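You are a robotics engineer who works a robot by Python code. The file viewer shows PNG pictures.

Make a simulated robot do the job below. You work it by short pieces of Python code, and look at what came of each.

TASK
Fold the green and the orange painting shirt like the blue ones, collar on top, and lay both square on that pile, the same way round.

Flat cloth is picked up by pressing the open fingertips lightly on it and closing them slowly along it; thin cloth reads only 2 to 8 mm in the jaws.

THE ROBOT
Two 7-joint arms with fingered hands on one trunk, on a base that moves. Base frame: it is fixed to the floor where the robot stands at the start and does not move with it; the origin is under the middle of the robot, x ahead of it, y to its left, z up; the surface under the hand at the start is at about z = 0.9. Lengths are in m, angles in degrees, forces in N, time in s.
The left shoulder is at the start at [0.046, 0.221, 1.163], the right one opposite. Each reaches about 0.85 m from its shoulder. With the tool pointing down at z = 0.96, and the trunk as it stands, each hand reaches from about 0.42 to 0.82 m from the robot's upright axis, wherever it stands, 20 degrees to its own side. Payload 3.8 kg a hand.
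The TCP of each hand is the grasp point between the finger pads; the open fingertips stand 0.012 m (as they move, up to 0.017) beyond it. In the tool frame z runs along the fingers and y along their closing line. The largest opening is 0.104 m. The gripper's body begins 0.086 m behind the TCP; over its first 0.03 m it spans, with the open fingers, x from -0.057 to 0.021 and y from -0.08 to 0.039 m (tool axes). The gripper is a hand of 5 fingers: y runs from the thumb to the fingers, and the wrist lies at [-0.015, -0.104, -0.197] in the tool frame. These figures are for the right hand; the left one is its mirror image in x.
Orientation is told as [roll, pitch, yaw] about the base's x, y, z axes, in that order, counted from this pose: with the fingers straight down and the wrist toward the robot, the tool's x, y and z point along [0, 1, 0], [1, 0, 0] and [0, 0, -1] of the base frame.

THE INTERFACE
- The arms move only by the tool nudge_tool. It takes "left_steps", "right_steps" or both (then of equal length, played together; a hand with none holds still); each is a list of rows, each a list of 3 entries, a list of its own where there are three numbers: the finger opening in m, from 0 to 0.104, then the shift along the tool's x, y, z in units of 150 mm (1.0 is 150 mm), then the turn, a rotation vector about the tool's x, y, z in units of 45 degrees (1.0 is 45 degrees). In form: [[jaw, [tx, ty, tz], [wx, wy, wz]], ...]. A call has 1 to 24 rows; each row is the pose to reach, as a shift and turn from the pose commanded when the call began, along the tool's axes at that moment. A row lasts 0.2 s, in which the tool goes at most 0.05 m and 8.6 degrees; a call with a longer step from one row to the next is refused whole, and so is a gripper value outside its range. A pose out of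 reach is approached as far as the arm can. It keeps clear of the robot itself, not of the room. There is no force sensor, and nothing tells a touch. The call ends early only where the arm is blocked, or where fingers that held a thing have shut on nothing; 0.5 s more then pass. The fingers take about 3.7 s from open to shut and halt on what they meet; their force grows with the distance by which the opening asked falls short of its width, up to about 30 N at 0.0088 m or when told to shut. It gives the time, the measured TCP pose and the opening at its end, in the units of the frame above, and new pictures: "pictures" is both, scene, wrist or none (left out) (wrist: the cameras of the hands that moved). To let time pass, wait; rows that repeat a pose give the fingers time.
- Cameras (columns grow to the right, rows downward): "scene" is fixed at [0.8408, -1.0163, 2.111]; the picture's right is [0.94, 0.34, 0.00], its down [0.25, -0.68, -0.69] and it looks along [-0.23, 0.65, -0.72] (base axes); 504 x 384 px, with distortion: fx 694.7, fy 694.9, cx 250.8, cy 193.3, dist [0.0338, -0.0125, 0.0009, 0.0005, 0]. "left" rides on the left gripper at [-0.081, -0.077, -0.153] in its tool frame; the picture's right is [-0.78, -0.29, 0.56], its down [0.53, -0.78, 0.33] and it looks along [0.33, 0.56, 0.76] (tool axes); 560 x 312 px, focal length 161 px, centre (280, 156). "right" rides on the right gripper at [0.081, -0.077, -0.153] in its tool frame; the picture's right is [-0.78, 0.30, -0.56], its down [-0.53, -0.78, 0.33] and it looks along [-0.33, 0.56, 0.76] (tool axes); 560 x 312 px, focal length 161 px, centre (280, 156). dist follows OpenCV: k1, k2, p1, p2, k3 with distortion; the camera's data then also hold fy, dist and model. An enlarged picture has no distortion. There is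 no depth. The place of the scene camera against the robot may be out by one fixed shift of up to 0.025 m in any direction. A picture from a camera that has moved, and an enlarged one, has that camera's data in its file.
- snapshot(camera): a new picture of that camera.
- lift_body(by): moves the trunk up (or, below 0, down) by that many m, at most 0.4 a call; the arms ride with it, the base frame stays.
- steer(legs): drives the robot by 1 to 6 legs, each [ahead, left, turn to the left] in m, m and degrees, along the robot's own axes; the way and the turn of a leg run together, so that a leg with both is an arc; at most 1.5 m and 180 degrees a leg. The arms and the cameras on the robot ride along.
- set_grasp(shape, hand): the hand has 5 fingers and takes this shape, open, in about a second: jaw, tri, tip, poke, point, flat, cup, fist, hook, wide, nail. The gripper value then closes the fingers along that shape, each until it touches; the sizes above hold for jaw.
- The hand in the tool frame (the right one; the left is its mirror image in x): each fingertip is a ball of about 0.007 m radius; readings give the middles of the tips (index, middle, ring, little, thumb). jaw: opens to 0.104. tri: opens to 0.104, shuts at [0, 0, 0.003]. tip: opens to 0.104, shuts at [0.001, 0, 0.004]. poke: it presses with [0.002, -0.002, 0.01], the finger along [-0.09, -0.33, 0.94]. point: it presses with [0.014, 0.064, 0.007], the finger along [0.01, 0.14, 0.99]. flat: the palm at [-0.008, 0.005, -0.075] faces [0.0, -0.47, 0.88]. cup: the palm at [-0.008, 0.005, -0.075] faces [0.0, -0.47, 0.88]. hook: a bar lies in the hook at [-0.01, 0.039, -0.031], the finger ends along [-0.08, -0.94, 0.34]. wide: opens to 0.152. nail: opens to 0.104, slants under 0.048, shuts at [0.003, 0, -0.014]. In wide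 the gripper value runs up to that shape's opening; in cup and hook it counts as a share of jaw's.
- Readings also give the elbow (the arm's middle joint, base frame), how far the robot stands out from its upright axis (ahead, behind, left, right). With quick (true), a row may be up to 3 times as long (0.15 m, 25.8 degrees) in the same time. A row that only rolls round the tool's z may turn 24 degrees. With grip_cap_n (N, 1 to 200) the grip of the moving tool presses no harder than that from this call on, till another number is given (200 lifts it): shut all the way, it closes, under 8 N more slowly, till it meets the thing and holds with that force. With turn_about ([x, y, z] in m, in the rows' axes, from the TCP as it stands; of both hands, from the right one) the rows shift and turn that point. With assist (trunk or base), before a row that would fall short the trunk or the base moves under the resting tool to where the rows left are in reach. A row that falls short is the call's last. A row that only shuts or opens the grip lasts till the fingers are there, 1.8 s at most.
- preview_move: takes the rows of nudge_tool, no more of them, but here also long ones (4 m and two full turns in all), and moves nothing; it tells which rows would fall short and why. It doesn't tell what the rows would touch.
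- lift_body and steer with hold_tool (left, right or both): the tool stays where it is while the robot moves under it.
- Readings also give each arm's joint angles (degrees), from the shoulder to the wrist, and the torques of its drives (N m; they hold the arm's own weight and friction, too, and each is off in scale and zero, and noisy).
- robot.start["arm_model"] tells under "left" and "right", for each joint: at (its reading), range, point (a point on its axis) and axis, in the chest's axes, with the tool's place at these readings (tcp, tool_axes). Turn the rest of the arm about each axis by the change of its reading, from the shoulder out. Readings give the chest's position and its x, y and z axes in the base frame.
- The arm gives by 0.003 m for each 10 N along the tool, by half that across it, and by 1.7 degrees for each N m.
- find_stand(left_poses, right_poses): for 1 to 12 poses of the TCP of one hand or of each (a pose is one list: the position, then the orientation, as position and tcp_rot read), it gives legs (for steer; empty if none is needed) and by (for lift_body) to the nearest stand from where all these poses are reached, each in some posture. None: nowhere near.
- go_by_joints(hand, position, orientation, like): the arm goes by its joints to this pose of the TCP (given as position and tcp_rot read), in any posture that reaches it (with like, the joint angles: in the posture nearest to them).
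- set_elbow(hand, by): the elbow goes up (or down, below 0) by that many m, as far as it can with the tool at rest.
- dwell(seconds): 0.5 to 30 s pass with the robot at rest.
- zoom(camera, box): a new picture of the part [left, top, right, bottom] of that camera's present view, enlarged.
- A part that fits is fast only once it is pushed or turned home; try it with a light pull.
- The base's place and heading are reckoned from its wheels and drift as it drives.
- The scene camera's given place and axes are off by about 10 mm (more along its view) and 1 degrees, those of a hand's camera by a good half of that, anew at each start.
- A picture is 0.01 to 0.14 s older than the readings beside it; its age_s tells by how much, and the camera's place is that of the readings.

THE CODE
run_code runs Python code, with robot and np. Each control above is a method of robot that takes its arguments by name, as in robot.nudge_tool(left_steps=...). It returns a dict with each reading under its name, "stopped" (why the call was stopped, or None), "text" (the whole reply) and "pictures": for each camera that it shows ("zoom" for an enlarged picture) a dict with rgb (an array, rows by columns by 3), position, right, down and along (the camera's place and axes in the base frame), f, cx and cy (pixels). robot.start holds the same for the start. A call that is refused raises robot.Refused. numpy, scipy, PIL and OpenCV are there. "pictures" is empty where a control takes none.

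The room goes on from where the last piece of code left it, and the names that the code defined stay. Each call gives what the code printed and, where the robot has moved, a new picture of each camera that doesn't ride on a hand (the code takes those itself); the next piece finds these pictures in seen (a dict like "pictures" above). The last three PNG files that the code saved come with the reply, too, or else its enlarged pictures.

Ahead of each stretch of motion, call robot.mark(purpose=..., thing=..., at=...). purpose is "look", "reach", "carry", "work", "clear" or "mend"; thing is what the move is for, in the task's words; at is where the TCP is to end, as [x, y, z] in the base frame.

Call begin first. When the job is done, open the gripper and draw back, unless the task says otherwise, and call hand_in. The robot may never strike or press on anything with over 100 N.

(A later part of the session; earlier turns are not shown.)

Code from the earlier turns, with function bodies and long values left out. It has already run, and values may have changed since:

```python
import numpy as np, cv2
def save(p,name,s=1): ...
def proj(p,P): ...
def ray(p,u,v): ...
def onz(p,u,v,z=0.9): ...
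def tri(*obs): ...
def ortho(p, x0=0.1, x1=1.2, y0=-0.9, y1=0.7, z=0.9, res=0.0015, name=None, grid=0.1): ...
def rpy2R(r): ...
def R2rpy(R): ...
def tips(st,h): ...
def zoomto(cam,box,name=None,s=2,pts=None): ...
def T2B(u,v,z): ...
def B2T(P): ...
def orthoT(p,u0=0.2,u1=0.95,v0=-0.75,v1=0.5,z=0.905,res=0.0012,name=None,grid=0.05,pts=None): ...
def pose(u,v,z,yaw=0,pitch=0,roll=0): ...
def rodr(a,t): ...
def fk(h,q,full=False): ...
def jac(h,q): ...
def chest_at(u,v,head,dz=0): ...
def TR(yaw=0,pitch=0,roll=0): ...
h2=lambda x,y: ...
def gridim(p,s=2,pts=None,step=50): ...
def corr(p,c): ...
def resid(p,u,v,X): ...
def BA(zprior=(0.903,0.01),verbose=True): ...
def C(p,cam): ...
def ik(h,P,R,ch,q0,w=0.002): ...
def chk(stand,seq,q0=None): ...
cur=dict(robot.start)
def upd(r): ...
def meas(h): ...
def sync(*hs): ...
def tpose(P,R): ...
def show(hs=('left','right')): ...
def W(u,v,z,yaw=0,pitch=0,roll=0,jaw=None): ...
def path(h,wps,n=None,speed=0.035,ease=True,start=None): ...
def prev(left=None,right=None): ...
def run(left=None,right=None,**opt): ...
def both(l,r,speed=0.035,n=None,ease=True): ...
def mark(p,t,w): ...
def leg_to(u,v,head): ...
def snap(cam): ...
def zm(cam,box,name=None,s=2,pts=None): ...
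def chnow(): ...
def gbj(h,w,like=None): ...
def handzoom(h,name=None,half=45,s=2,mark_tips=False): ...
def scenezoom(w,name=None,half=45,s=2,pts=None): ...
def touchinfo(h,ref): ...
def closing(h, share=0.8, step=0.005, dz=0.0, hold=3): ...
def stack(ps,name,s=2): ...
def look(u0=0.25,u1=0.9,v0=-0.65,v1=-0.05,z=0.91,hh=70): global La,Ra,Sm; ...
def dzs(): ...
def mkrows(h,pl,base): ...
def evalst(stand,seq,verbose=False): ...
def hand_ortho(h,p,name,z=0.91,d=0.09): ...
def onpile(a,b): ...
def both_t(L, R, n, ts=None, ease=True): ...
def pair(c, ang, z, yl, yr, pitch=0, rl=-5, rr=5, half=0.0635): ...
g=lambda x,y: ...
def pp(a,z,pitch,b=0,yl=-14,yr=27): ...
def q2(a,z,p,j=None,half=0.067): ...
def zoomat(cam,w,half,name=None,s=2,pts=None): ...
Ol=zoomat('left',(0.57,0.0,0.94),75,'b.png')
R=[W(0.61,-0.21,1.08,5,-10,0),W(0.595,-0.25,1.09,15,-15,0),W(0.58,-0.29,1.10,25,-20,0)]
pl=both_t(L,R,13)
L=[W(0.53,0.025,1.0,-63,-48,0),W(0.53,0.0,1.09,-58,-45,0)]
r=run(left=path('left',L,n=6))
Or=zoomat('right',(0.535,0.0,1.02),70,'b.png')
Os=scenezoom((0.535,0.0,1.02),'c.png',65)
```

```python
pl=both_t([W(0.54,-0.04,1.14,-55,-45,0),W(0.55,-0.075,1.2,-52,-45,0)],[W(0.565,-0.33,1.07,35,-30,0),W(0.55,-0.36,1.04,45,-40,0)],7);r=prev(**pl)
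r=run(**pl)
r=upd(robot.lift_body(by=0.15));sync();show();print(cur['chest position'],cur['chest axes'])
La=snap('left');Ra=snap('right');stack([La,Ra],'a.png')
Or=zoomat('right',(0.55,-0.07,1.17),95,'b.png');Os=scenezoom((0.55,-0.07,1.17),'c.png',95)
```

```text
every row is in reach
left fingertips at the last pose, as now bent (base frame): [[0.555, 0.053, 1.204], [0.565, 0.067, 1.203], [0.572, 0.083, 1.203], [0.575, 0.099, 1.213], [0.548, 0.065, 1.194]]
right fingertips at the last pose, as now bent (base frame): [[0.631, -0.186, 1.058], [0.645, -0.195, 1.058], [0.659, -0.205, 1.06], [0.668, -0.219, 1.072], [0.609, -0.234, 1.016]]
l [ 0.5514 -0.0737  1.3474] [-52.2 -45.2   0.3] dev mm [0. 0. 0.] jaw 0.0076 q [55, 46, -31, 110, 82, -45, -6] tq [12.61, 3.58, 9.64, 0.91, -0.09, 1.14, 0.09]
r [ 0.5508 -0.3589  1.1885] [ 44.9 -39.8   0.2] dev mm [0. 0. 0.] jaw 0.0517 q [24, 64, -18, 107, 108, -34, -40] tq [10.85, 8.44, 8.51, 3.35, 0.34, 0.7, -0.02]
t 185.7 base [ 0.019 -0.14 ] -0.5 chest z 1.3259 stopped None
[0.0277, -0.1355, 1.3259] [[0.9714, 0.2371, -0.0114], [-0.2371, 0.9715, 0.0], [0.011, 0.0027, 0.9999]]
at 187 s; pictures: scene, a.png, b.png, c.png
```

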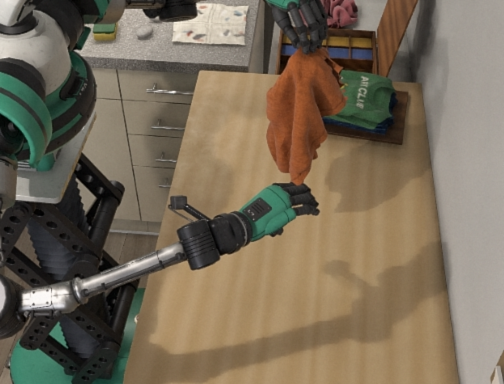

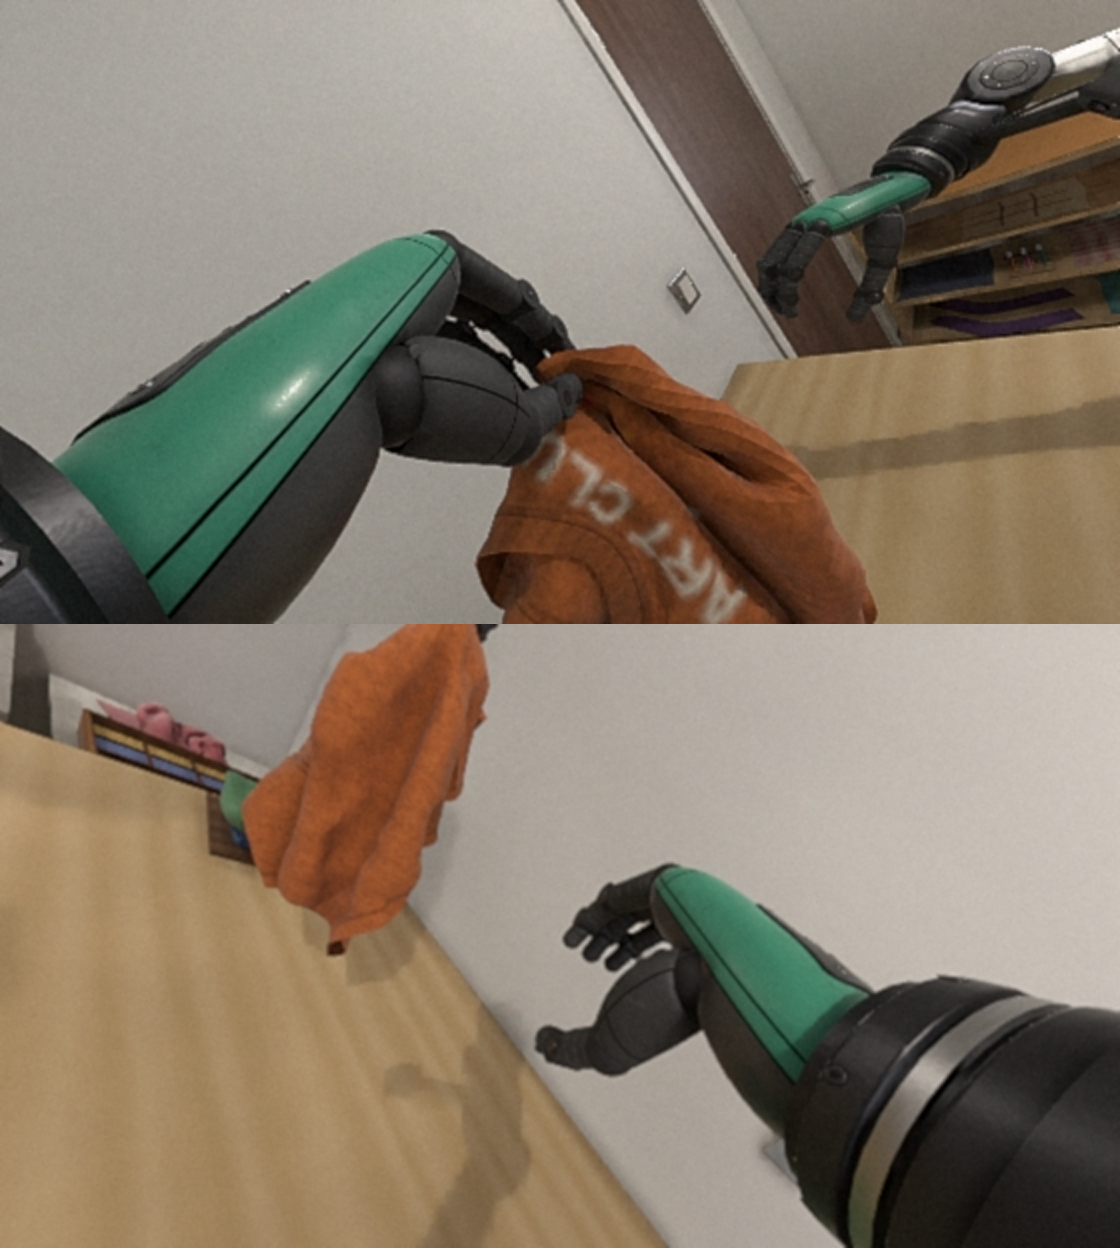

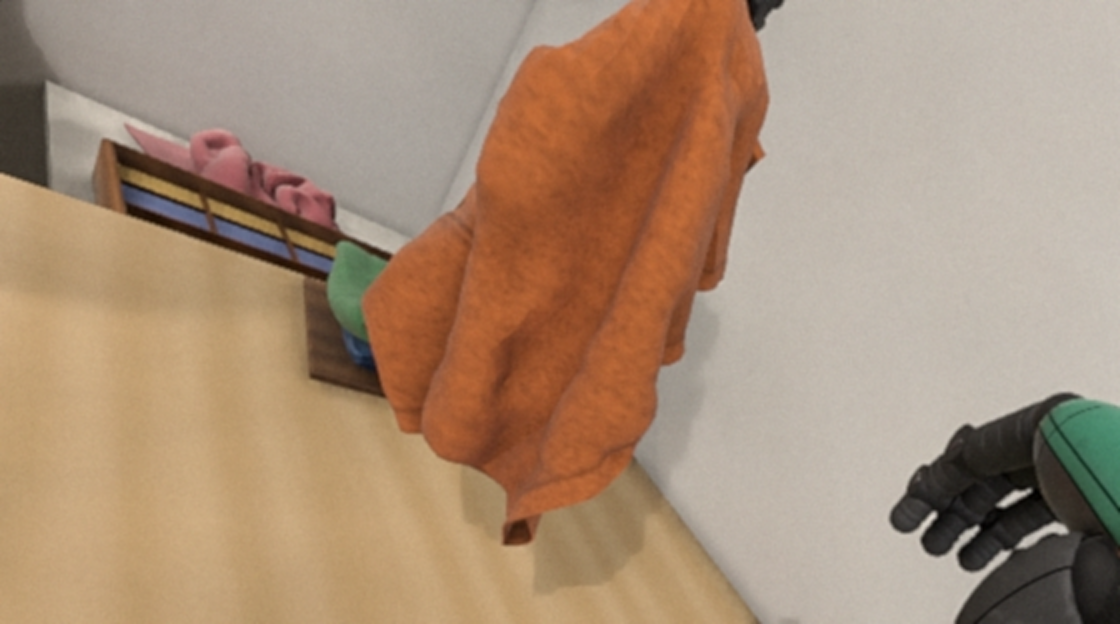

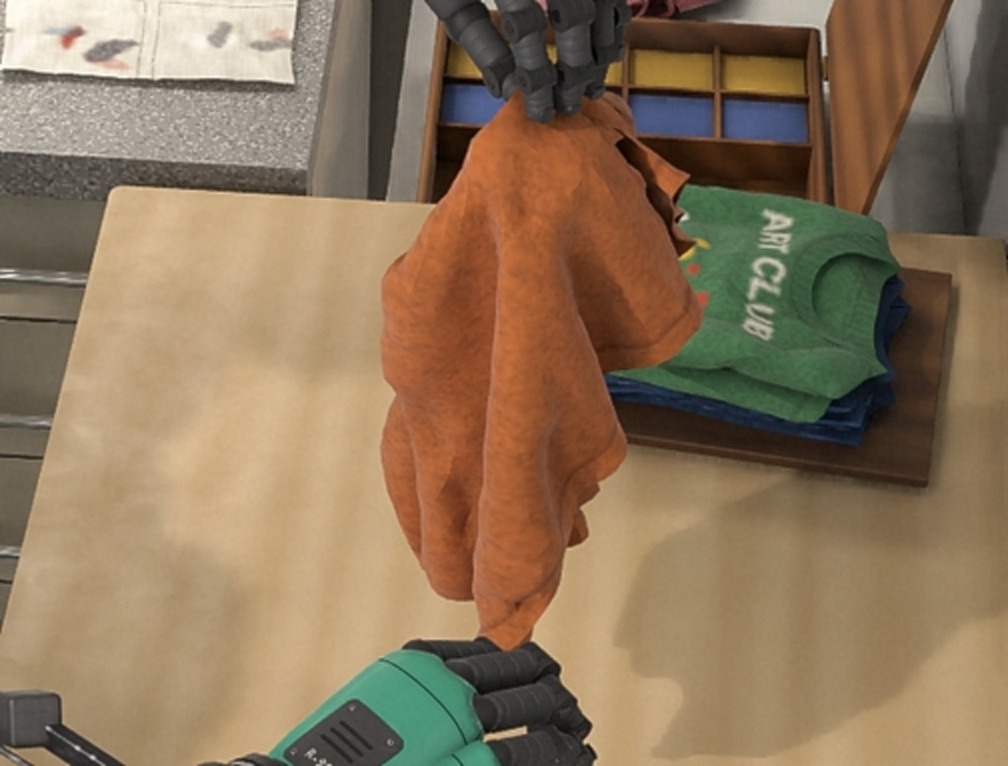

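```python
Or=zm('right',[115,85,235,175],'a.png');Os=zm('scene',[262,115,342,195],'b.png');Ol=zm('left',[230,165,460,312],'c.png')
```

```text
at 187 s; pictures: a.png, b.png, c.png
```

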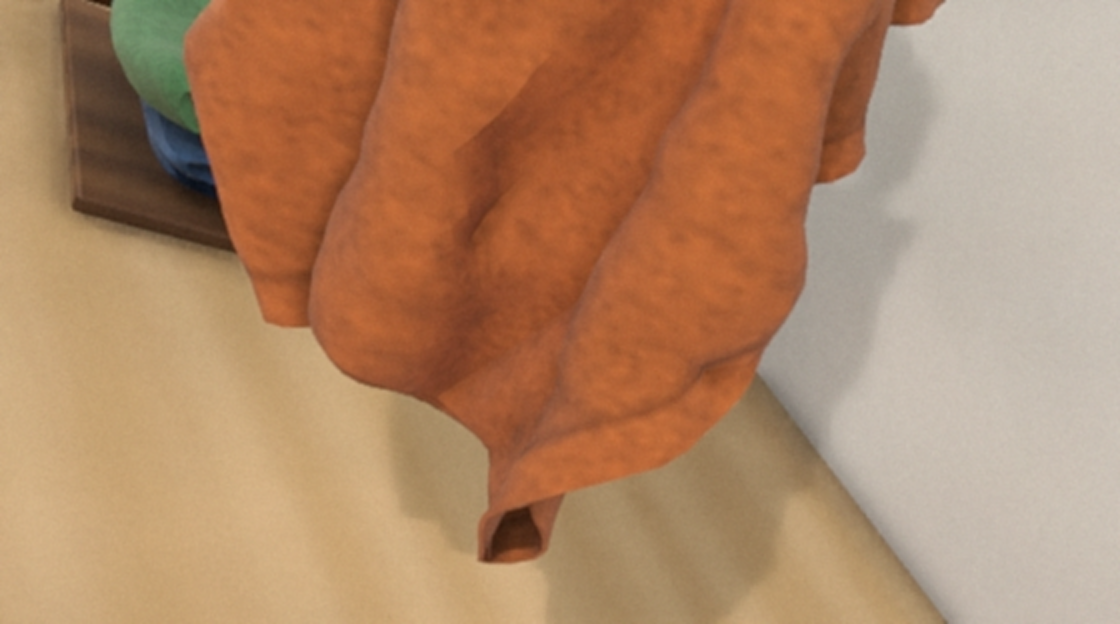

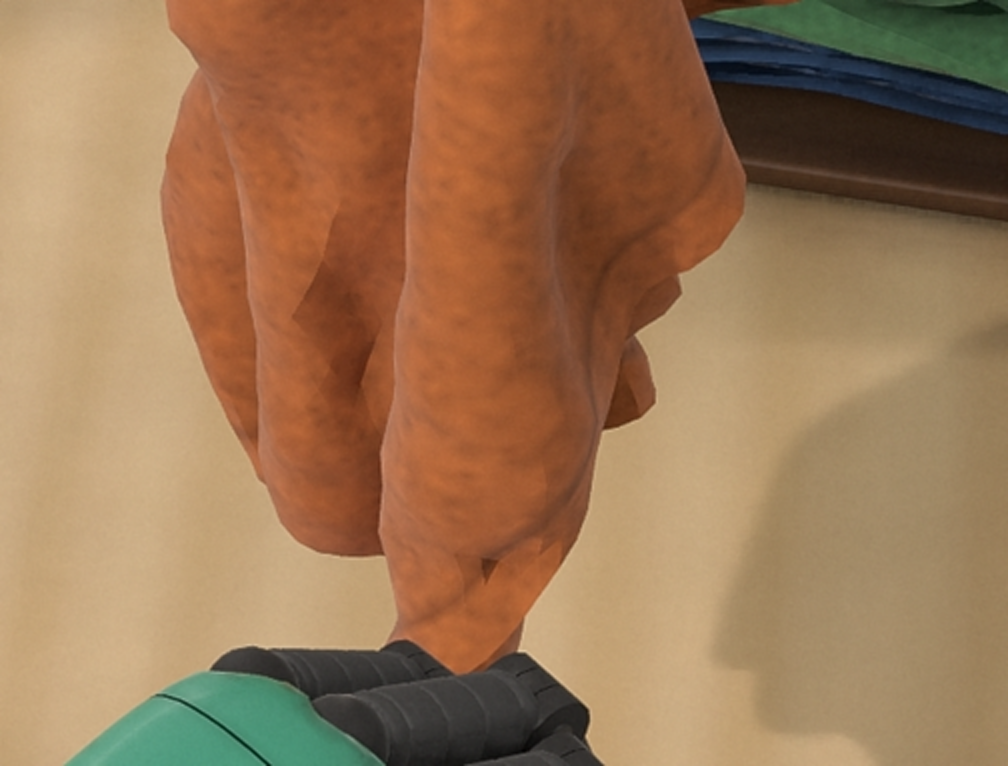

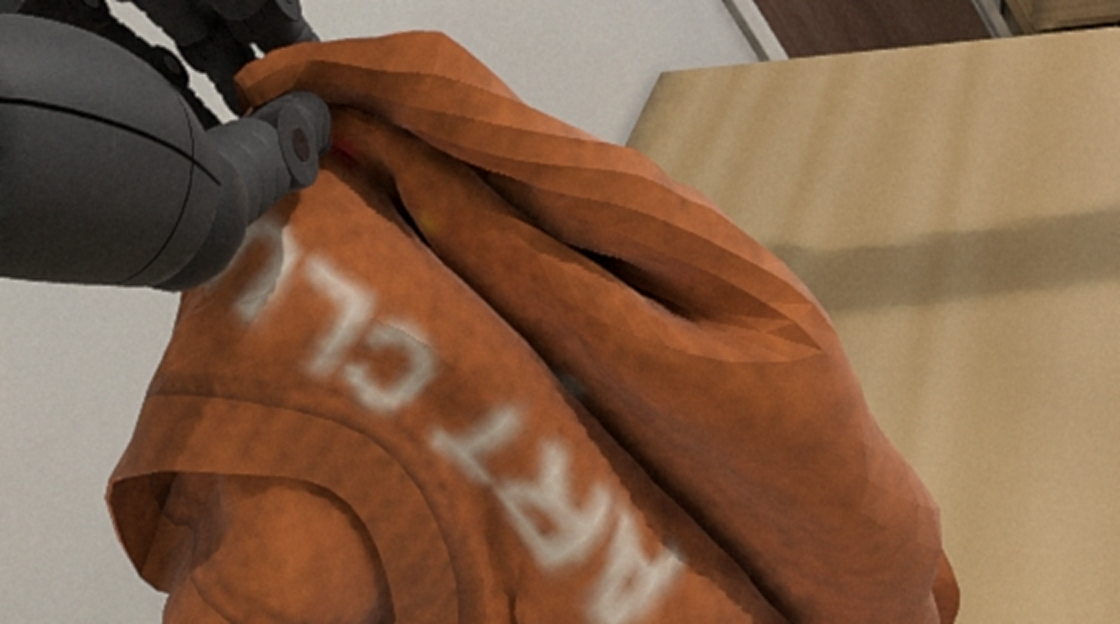

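```python
mark('reach','orange shirt, side seam at the hem corner',(0.52,-0.11,1.33))
R=[W(0.50,-0.27,1.29,48,-48,0,jaw=0.035),W(0.485,-0.185,1.335,50,-52,0,jaw=0.028)]
pl=path('right',R,n=9);r=prev(right=pl)
if r['text'].startswith('every row'):
    r=run(right=pl);show()
    Ol=zoomat('left',(0.53,-0.11,1.32),50,'a.png');Or=zoomat('right',(0.53,-0.11,1.32),50,'b.png');Os=scenezoom((0.53,-0.11,1.31),'c.png',40)
```

```text
every row is in reach
right fingertips at the last pose, as now bent (base frame): [[0.519, -0.037, 1.36], [0.535, -0.044, 1.36], [0.549, -0.054, 1.362], [0.558, -0.068, 1.371], [0.507, -0.077, 1.307]]
l [ 0.5507 -0.0738  1.3492] [-51.8 -45.   -0.3] dev mm [-0.6 -0.   1.8] jaw 0.0076 q [56, 45, -31, 110, 82, -45, -6] tq [11.89, 4.05, 9.6, 0.99, -0.03, 1.23, 0.03]
r [ 0.4844 -0.1847  1.3366] [ 49.9 -51.9  -0.1] dev mm [-0.6  0.3  1.6] jaw 0.0293 q [45, 53, -30, 128, 66, -33, 12] tq [10.77, 4.26, 7.69, 1.66, -0.05, 1.12, -0.06]
t 188.9 base [ 0.019 -0.14 ] -0.5 chest z 1.3257 stopped None
at 190 s; pictures: scene, a.png, b.png, c.png
```

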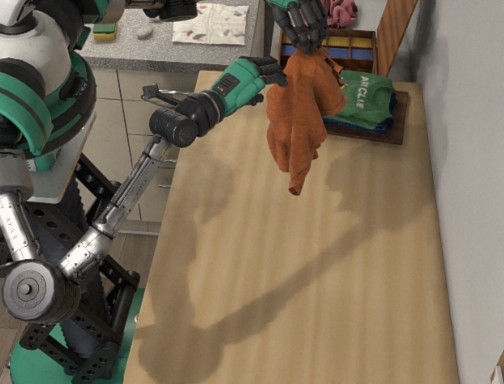

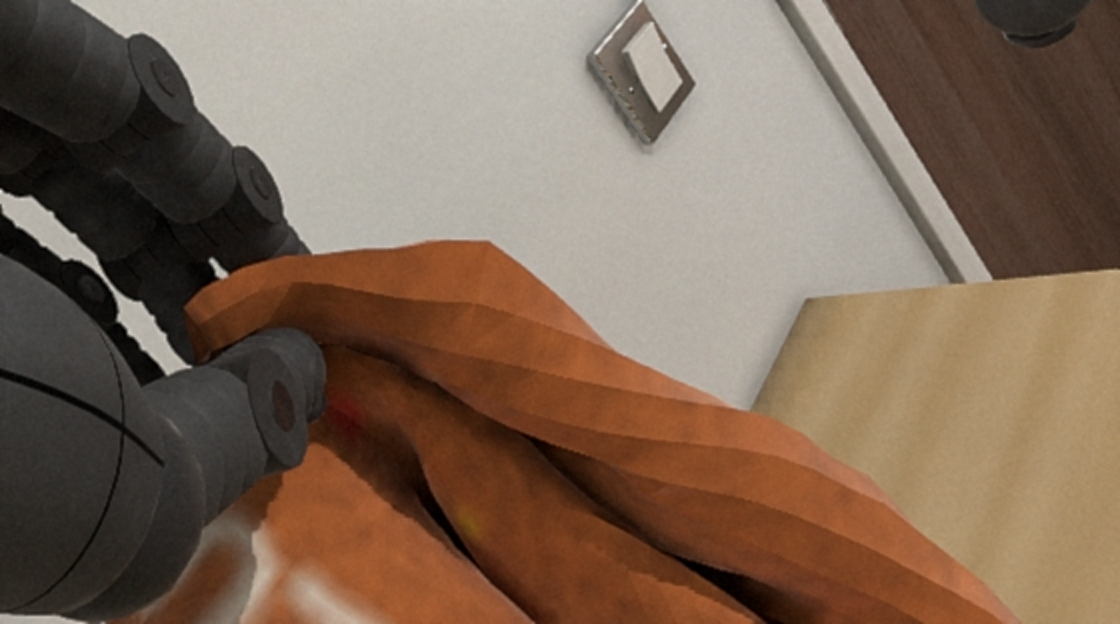

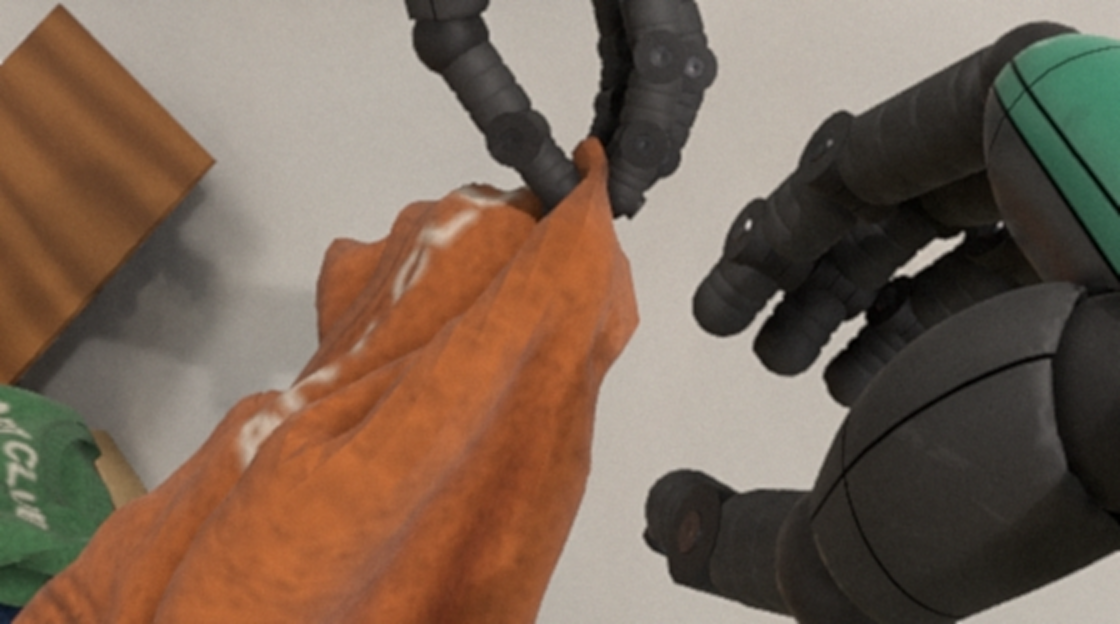

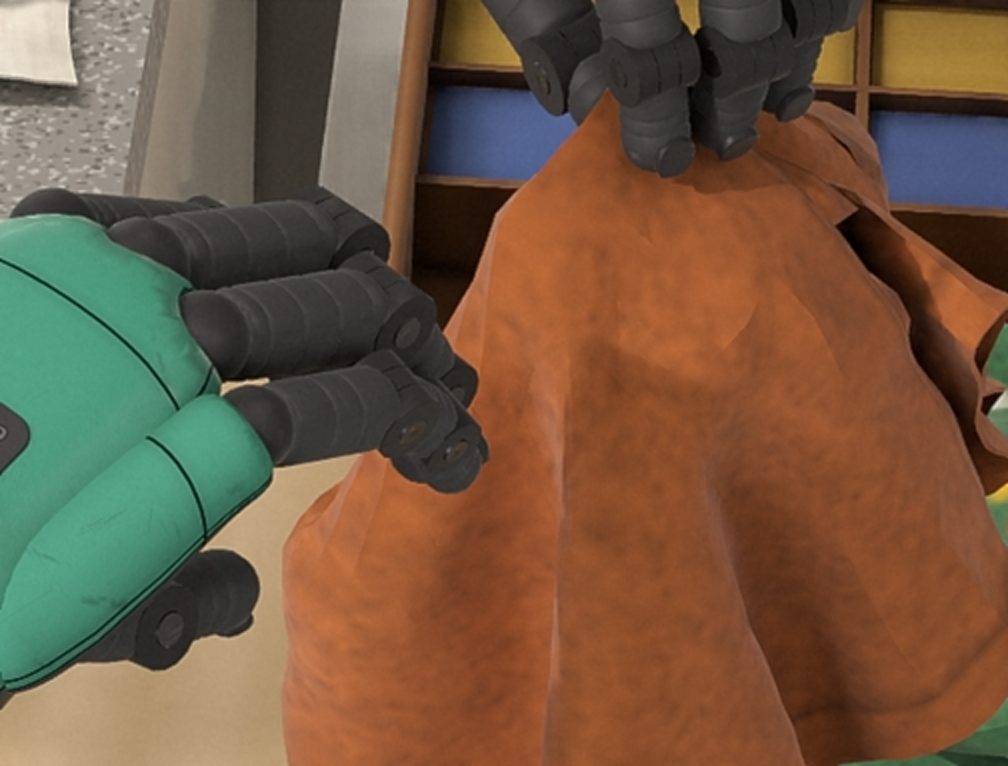

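```python
def curve3d(pa,ca,pb,cb,n=12):
    def dens(c,k):
        c=np.array(c,float);s=np.r_[0,np.cumsum(np.linalg.norm(np.diff(c,axis=0),axis=1))];t=np.linspace(0,s[-1],k)
        return np.c_[np.interp(t,s,c[:,0]),np.interp(t,s,c[:,1])]
    out=[];B=dens(cb,150)
    for a in dens(ca,n):
        rs=[tri((pa,*h2(*a)),(pb,*h2(*b))) for b in B];k=int(np.argmin([r[1][0] for r in rs]))
        out.append((a.round(),B[k].round(),B2T(rs[k][0]).round(3),rs[k][1][0]))
    return out
print('tip',B2T(tri((Ol,*h2(190,315)),(Or,*h2(588,142)))[0]).round(3))
band=[(200,320),(300,295),(480,325),(620,385),(770,440),(900,540),(1000,620)]
for o in curve3d(Os,[(610,92),(555,160),(498,212),(478,290),(440,345),(350,470),(290,535)],Ol,band,8): print(o)
print()
for o in curve3d(Ol,band,Or,[(588,142),(575,185),(540,230),(490,300),(420,365),(330,410),(240,480),(170,590)],8): print(o)
print('kink',[ (B2T(x).round(3),e) for x,e in [tri((Ol,*h2(488,242)),(Or,*h2(636,320))),tri((Ol,*h2(488,242)),(Os,*h2(498,212))),tri((Or,*h2(636,320)),(Os,*h2(562,345)))]])
print(B2T(tips(cur,'left')).round(3))
Ol3=zm('left',[260,165,440,290],'a.png');Or3=zm('right',[170,130,300,240],'b.png');Os3=zm('scene',[255,120,345,205],'c.png')
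```

```text
tip [ 0.55  -0.066  1.361]
(array([610.,  92.]), array([252., 307.]), array([ 0.546, -0.074,  1.356]), 0.0001)
(array([560., 154.]), array([351., 304.]), array([ 0.537, -0.083,  1.347]), 0.0002)
(array([503., 208.]), array([452., 320.]), array([ 0.527, -0.089,  1.338]), 0.0002)
(array([480., 283.]), array([541., 351.]), array([ 0.523, -0.097,  1.324]), 0.0)
(array([437., 349.]), array([641., 393.]), array([ 0.515, -0.102,  1.311]), 0.0001)
(array([391., 413.]), array([747., 432.]), array([ 0.507, -0.107,  1.299]), 0.0002)
(array([344., 477.]), array([864., 512.]), array([ 0.498, -0.108,  1.282]), 0.0001)
(array([290., 535.]), array([1000.,  620.]), array([ 0.487, -0.106,  1.265]), 0.0001)

(array([200., 320.]), array([586., 150.]), array([ 0.55 , -0.067,  1.359]), 0.0002)
(array([324., 299.]), array([577., 178.]), array([ 0.538, -0.08 ,  1.351]), 0.0)
(array([449., 320.]), array([548., 219.]), array([ 0.527, -0.089,  1.338]), 0.0001)
(array([568., 363.]), array([513., 267.]), array([ 0.518, -0.096,  1.323]), 0.0)
(array([686., 409.]), array([473., 316.]), array([ 0.509, -0.101,  1.308]), 0.0)
(array([800., 463.]), array([427., 359.]), array([ 0.5  , -0.104,  1.295]), 0.0001)
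(array([901., 541.]), array([372., 389.]), array([ 0.491, -0.103,  1.283]), 0.0)
(array([1000.,  620.]), array([320., 418.]), array([ 0.483, -0.101,  1.272]), 0.0002)
kink [(array([ 0.546, -0.12 ,  1.33 ]), [0.0013, 0.0013]), (array([ 0.525, -0.101,  1.343]), [0.0014, 0.0014]), (array([ 0.541, -0.123,  1.329]), [0.0001, 0.0001])]
[[ 0.551 -0.085  1.354]
 [ 0.565 -0.073  1.353]
 [ 0.576 -0.059  1.353]
 [ 0.583 -0.045  1.362]
 [ 0.548 -0.071  1.345]]
at 190 s; pictures: a.png, b.png, c.png
```

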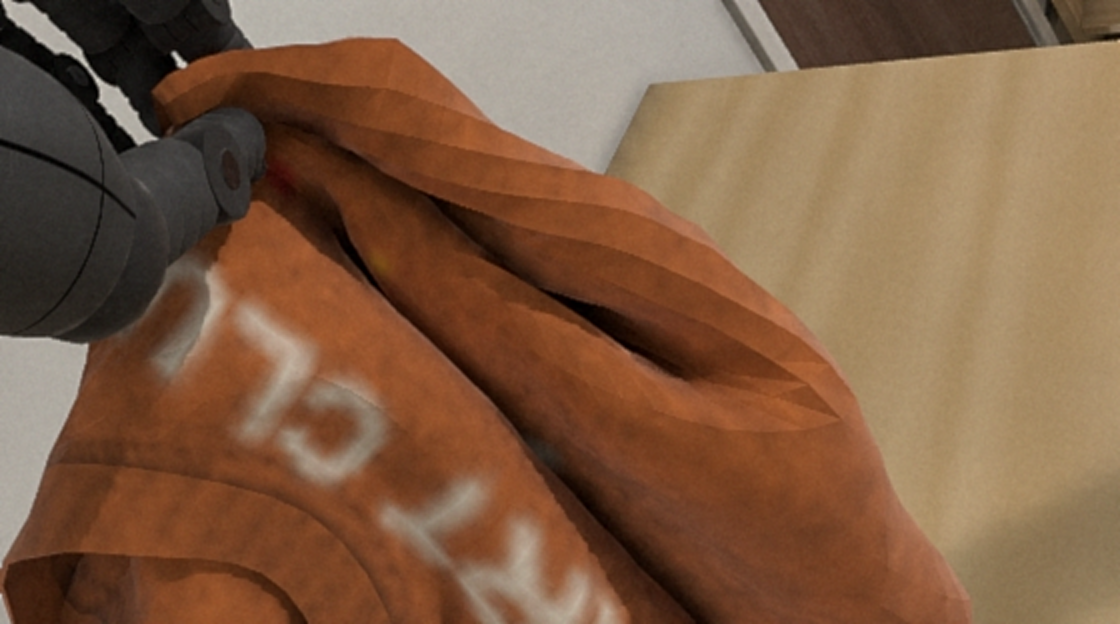

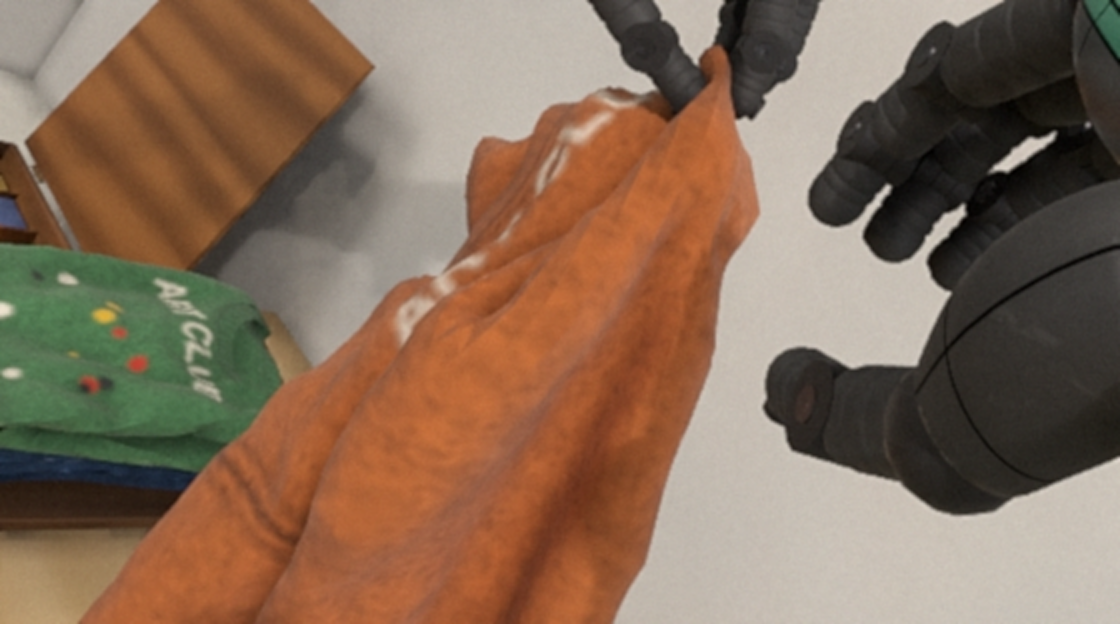

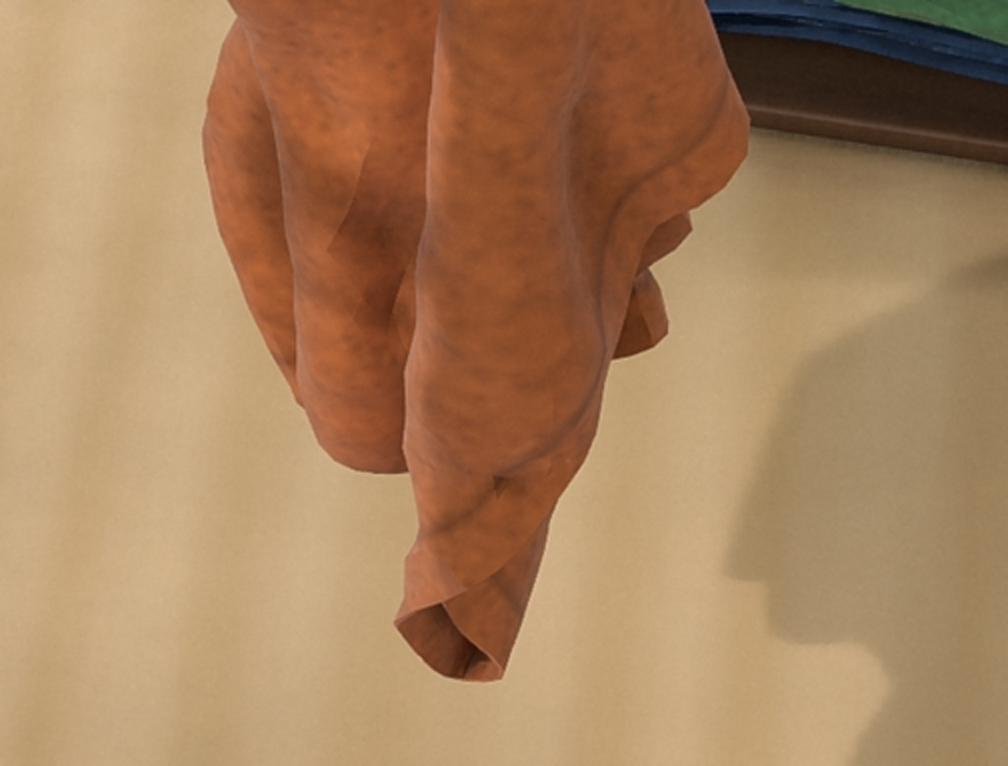

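```python
mark('work','orange shirt, lay the hem out on the table',(0.48,-0.17,1.0))
L=[W(0.62,-0.09,1.32,-42,-42,0),W(0.725,-0.10,1.255,-28,-38,0),W(0.725,-0.105,1.21,-25,-35,0)]
R=[W(0.48,-0.27,1.31,42,-45,0),W(0.50,-0.38,1.24,30,-30,0),W(0.51,-0.42,1.19,25,-22,0)]
pl=both_t(L,R,12);r=prev(**pl)
print(evalst((0.019,-0.14,-0.5,0.15),{'left':[(0.725,-0.105,1.21,-25,-35),(0.58,-0.14,1.13,-25,-25),(0.48,-0.17,1.0,-25,-15),(0.70,-0.11,0.915,0,0)]},True))
if r['text'].startswith('every row'):
    r=run(**pl);show()
    Os=scenezoom((0.7,-0.11,1.06),'c.png',90);Or=zoomat('right',(0.72,-0.11,1.0),80,'b.png')
```

```text
every row is in reach
left fingertips at the last pose, as now bent (base frame): [[0.736, 0.068, 1.214], [0.738, 0.084, 1.214], [0.736, 0.102, 1.214], [0.734, 0.118, 1.225], [0.723, 0.075, 1.207]]
right fingertips at the last pose, as now bent (base frame): [[0.61, -0.264, 1.196], [0.621, -0.277, 1.196], [0.631, -0.291, 1.199], [0.637, -0.304, 1.212], [0.582, -0.294, 1.18]]
  l (0.725, -0.105, 1.21, -25, -35) err 0.000 0.0 mar 54 j2 [75, 31, -59, 87, 36, -41, 34] elb [0.32, 0.21, 1.23]
  l (0.58, -0.14, 1.13, -25, -25) err 0.000 0.0 mar 29 j4 [65, 38, -64, 115, 24, -60, 51] elb [0.28, 0.24, 1.19]
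  l (0.48, -0.17, 1.0, -25, -15) err 0.000 0.0 mar 24 j4 [46, 33, -67, 120, 9, -68, 53] elb [0.24, 0.21, 1.12]
  l (0.7, -0.11, 0.915, 0, 0) err 0.000 0.0 mar 29 j2 [68, 7, -72, 47, 32, -54, 50] elb [0.33, 0.09, 1.18]
[('left', np.float64(0.0), 24)]
l [ 0.7242 -0.1052  1.2102] [-24.9 -34.8   0. ] dev mm [-0.8 -0.2  0.2] jaw 0.0076 q [61, 21, -45, 77, 34, -42, 18] tq [16.23, 1.33, 8.71, 4.33, -0.42, 1.0, 0.06]
r [ 0.5099 -0.4197  1.191 ] [ 25.2 -22.2  -0. ] dev mm [-0.1  0.3  1. ] jaw 0.0293 q [24, 86, -20, 120, 80, -36, 10] tq [8.64, 9.6, 9.02, 0.64, -0.21, 0.92, -0.01]
t 192.5 base [ 0.019 -0.14 ] -0.5 chest z 1.3257 stopped None
at 194 s; pictures: scene, c.png, b.png
```

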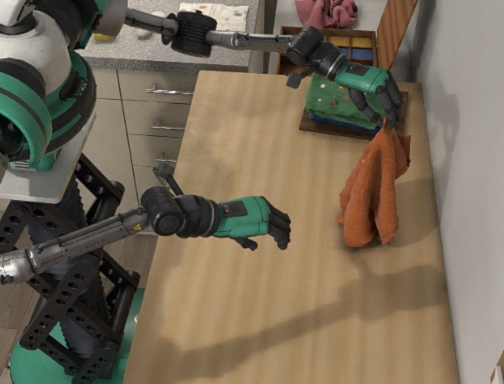

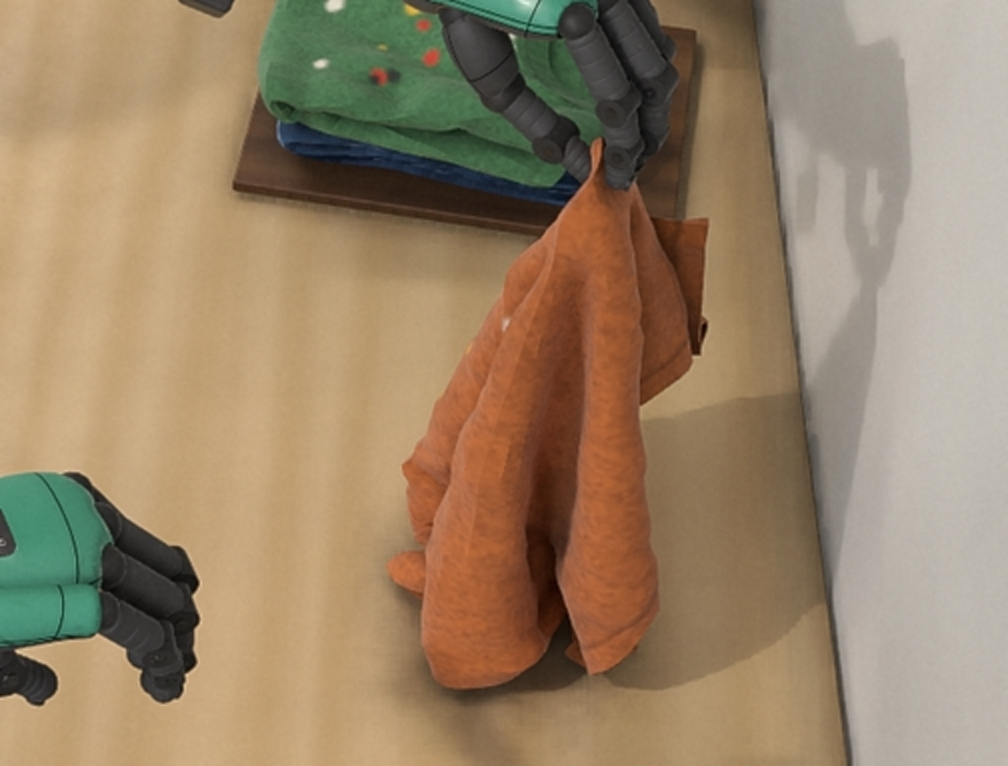

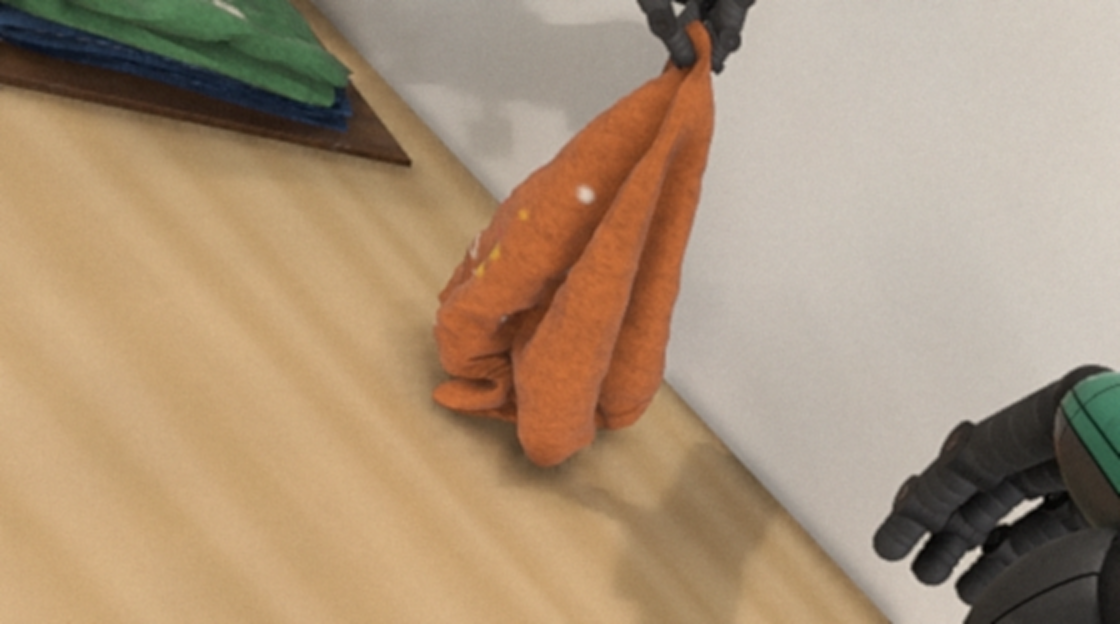

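```python
show()
ps=snap('scene'); pl=snap('left'); pr=snap('right')
save(ps,'s.png') if False else None
```

```text
l [ 0.7242 -0.1052  1.2102] [-24.9 -34.8   0. ] dev mm [-0.8 -0.2  0.2] jaw 0.0076 q [61, 21, -45, 77, 34, -42, 18] tq [16.23, 1.33, 8.71, 4.33, -0.42, 1.0, 0.06]
r [ 0.5099 -0.4197  1.191 ] [ 25.2 -22.2  -0. ] dev mm [-0.1  0.3  1. ] jaw 0.0293 q [24, 86, -20, 120, 80, -36, 10] tq [8.64, 9.6, 9.02, 0.64, -0.21, 0.92, -0.01]
t 192.5 base [ 0.019 -0.14 ] -0.5 chest z 1.3257 stopped None
at 194 s; pictures: none, as the robot has not moved
```

```python
A=zoomat('scene',(0.68,-0.15,1.05),60,'a.png')
La=handzoom('left',None,70);Ra=snap('right');stack([La,Ra],'b.png')
Lb=snap('left');stack([Lb],'c.png')
```

```text
at 194 s; pictures: a.png, b.png, c.png
```

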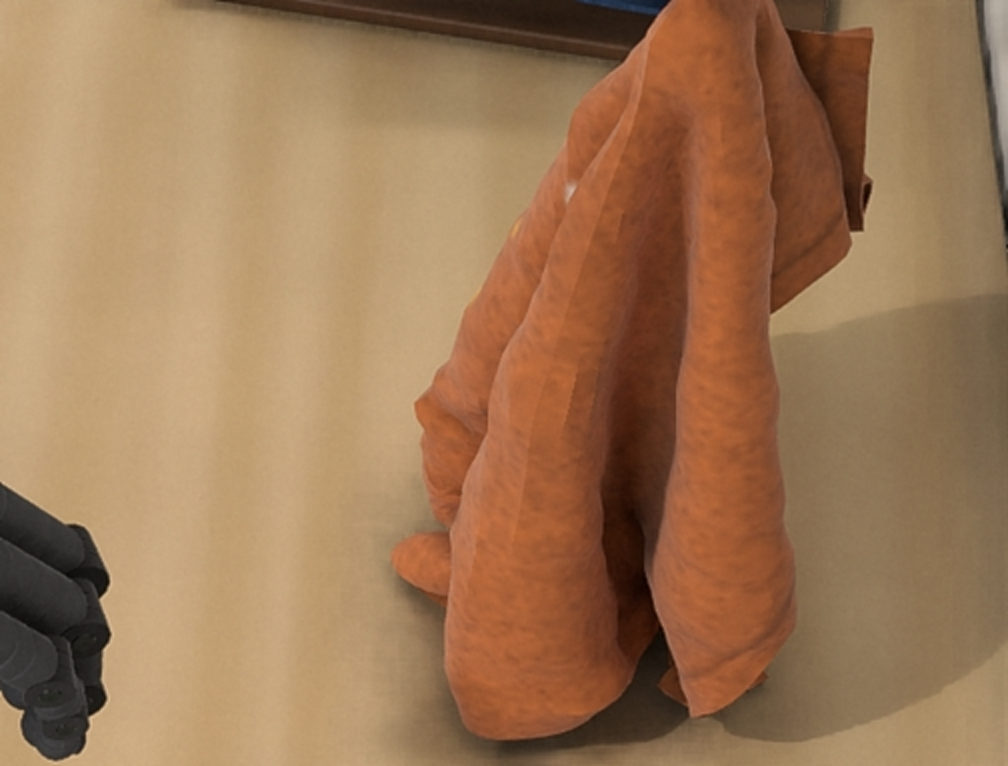

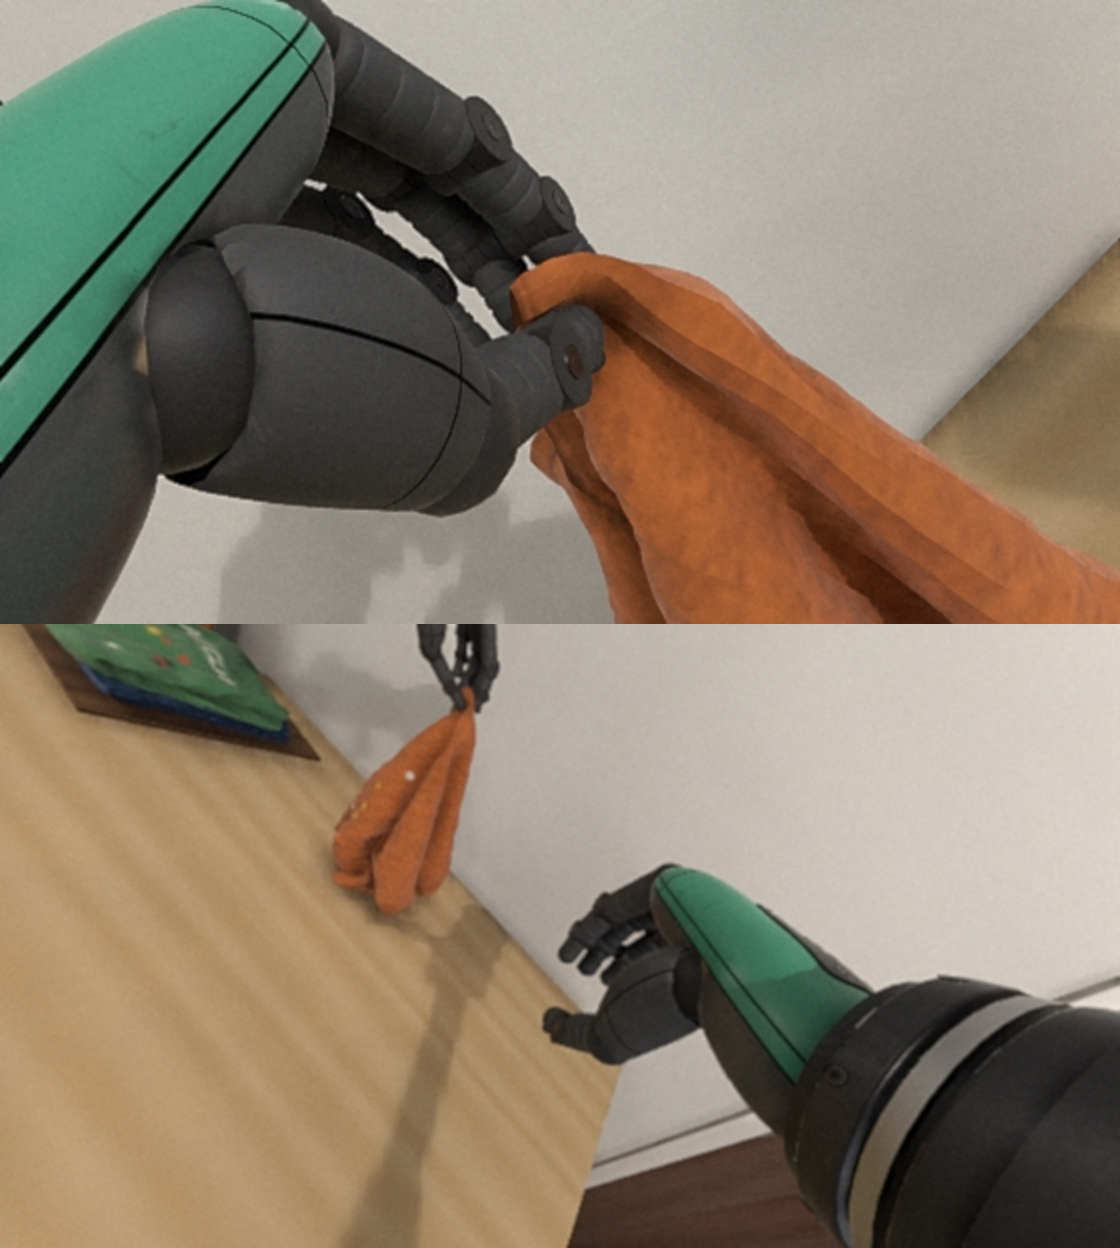

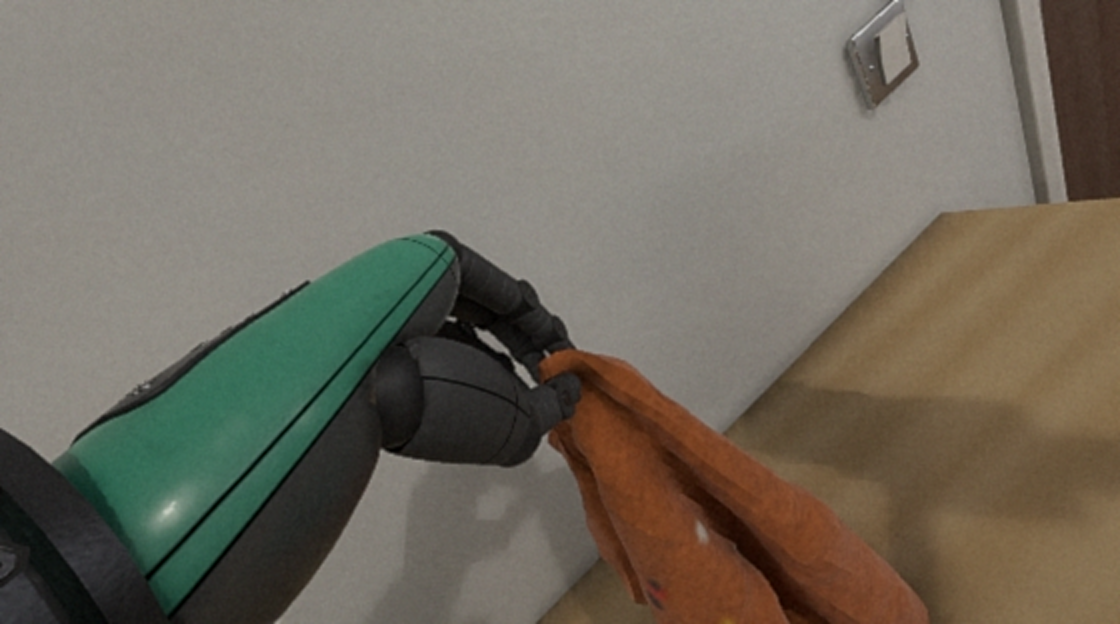

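```python
A1=zoomat('scene',(0.74,-0.11,1.16),32,'a.png')
A2=zoomat('scene',(0.70,-0.15,0.95),36,'b.png')
Rz=zm('right',[125,10,305,160],'c.png')
```

```text
at 194 s; pictures: a.png, b.png, c.png
```

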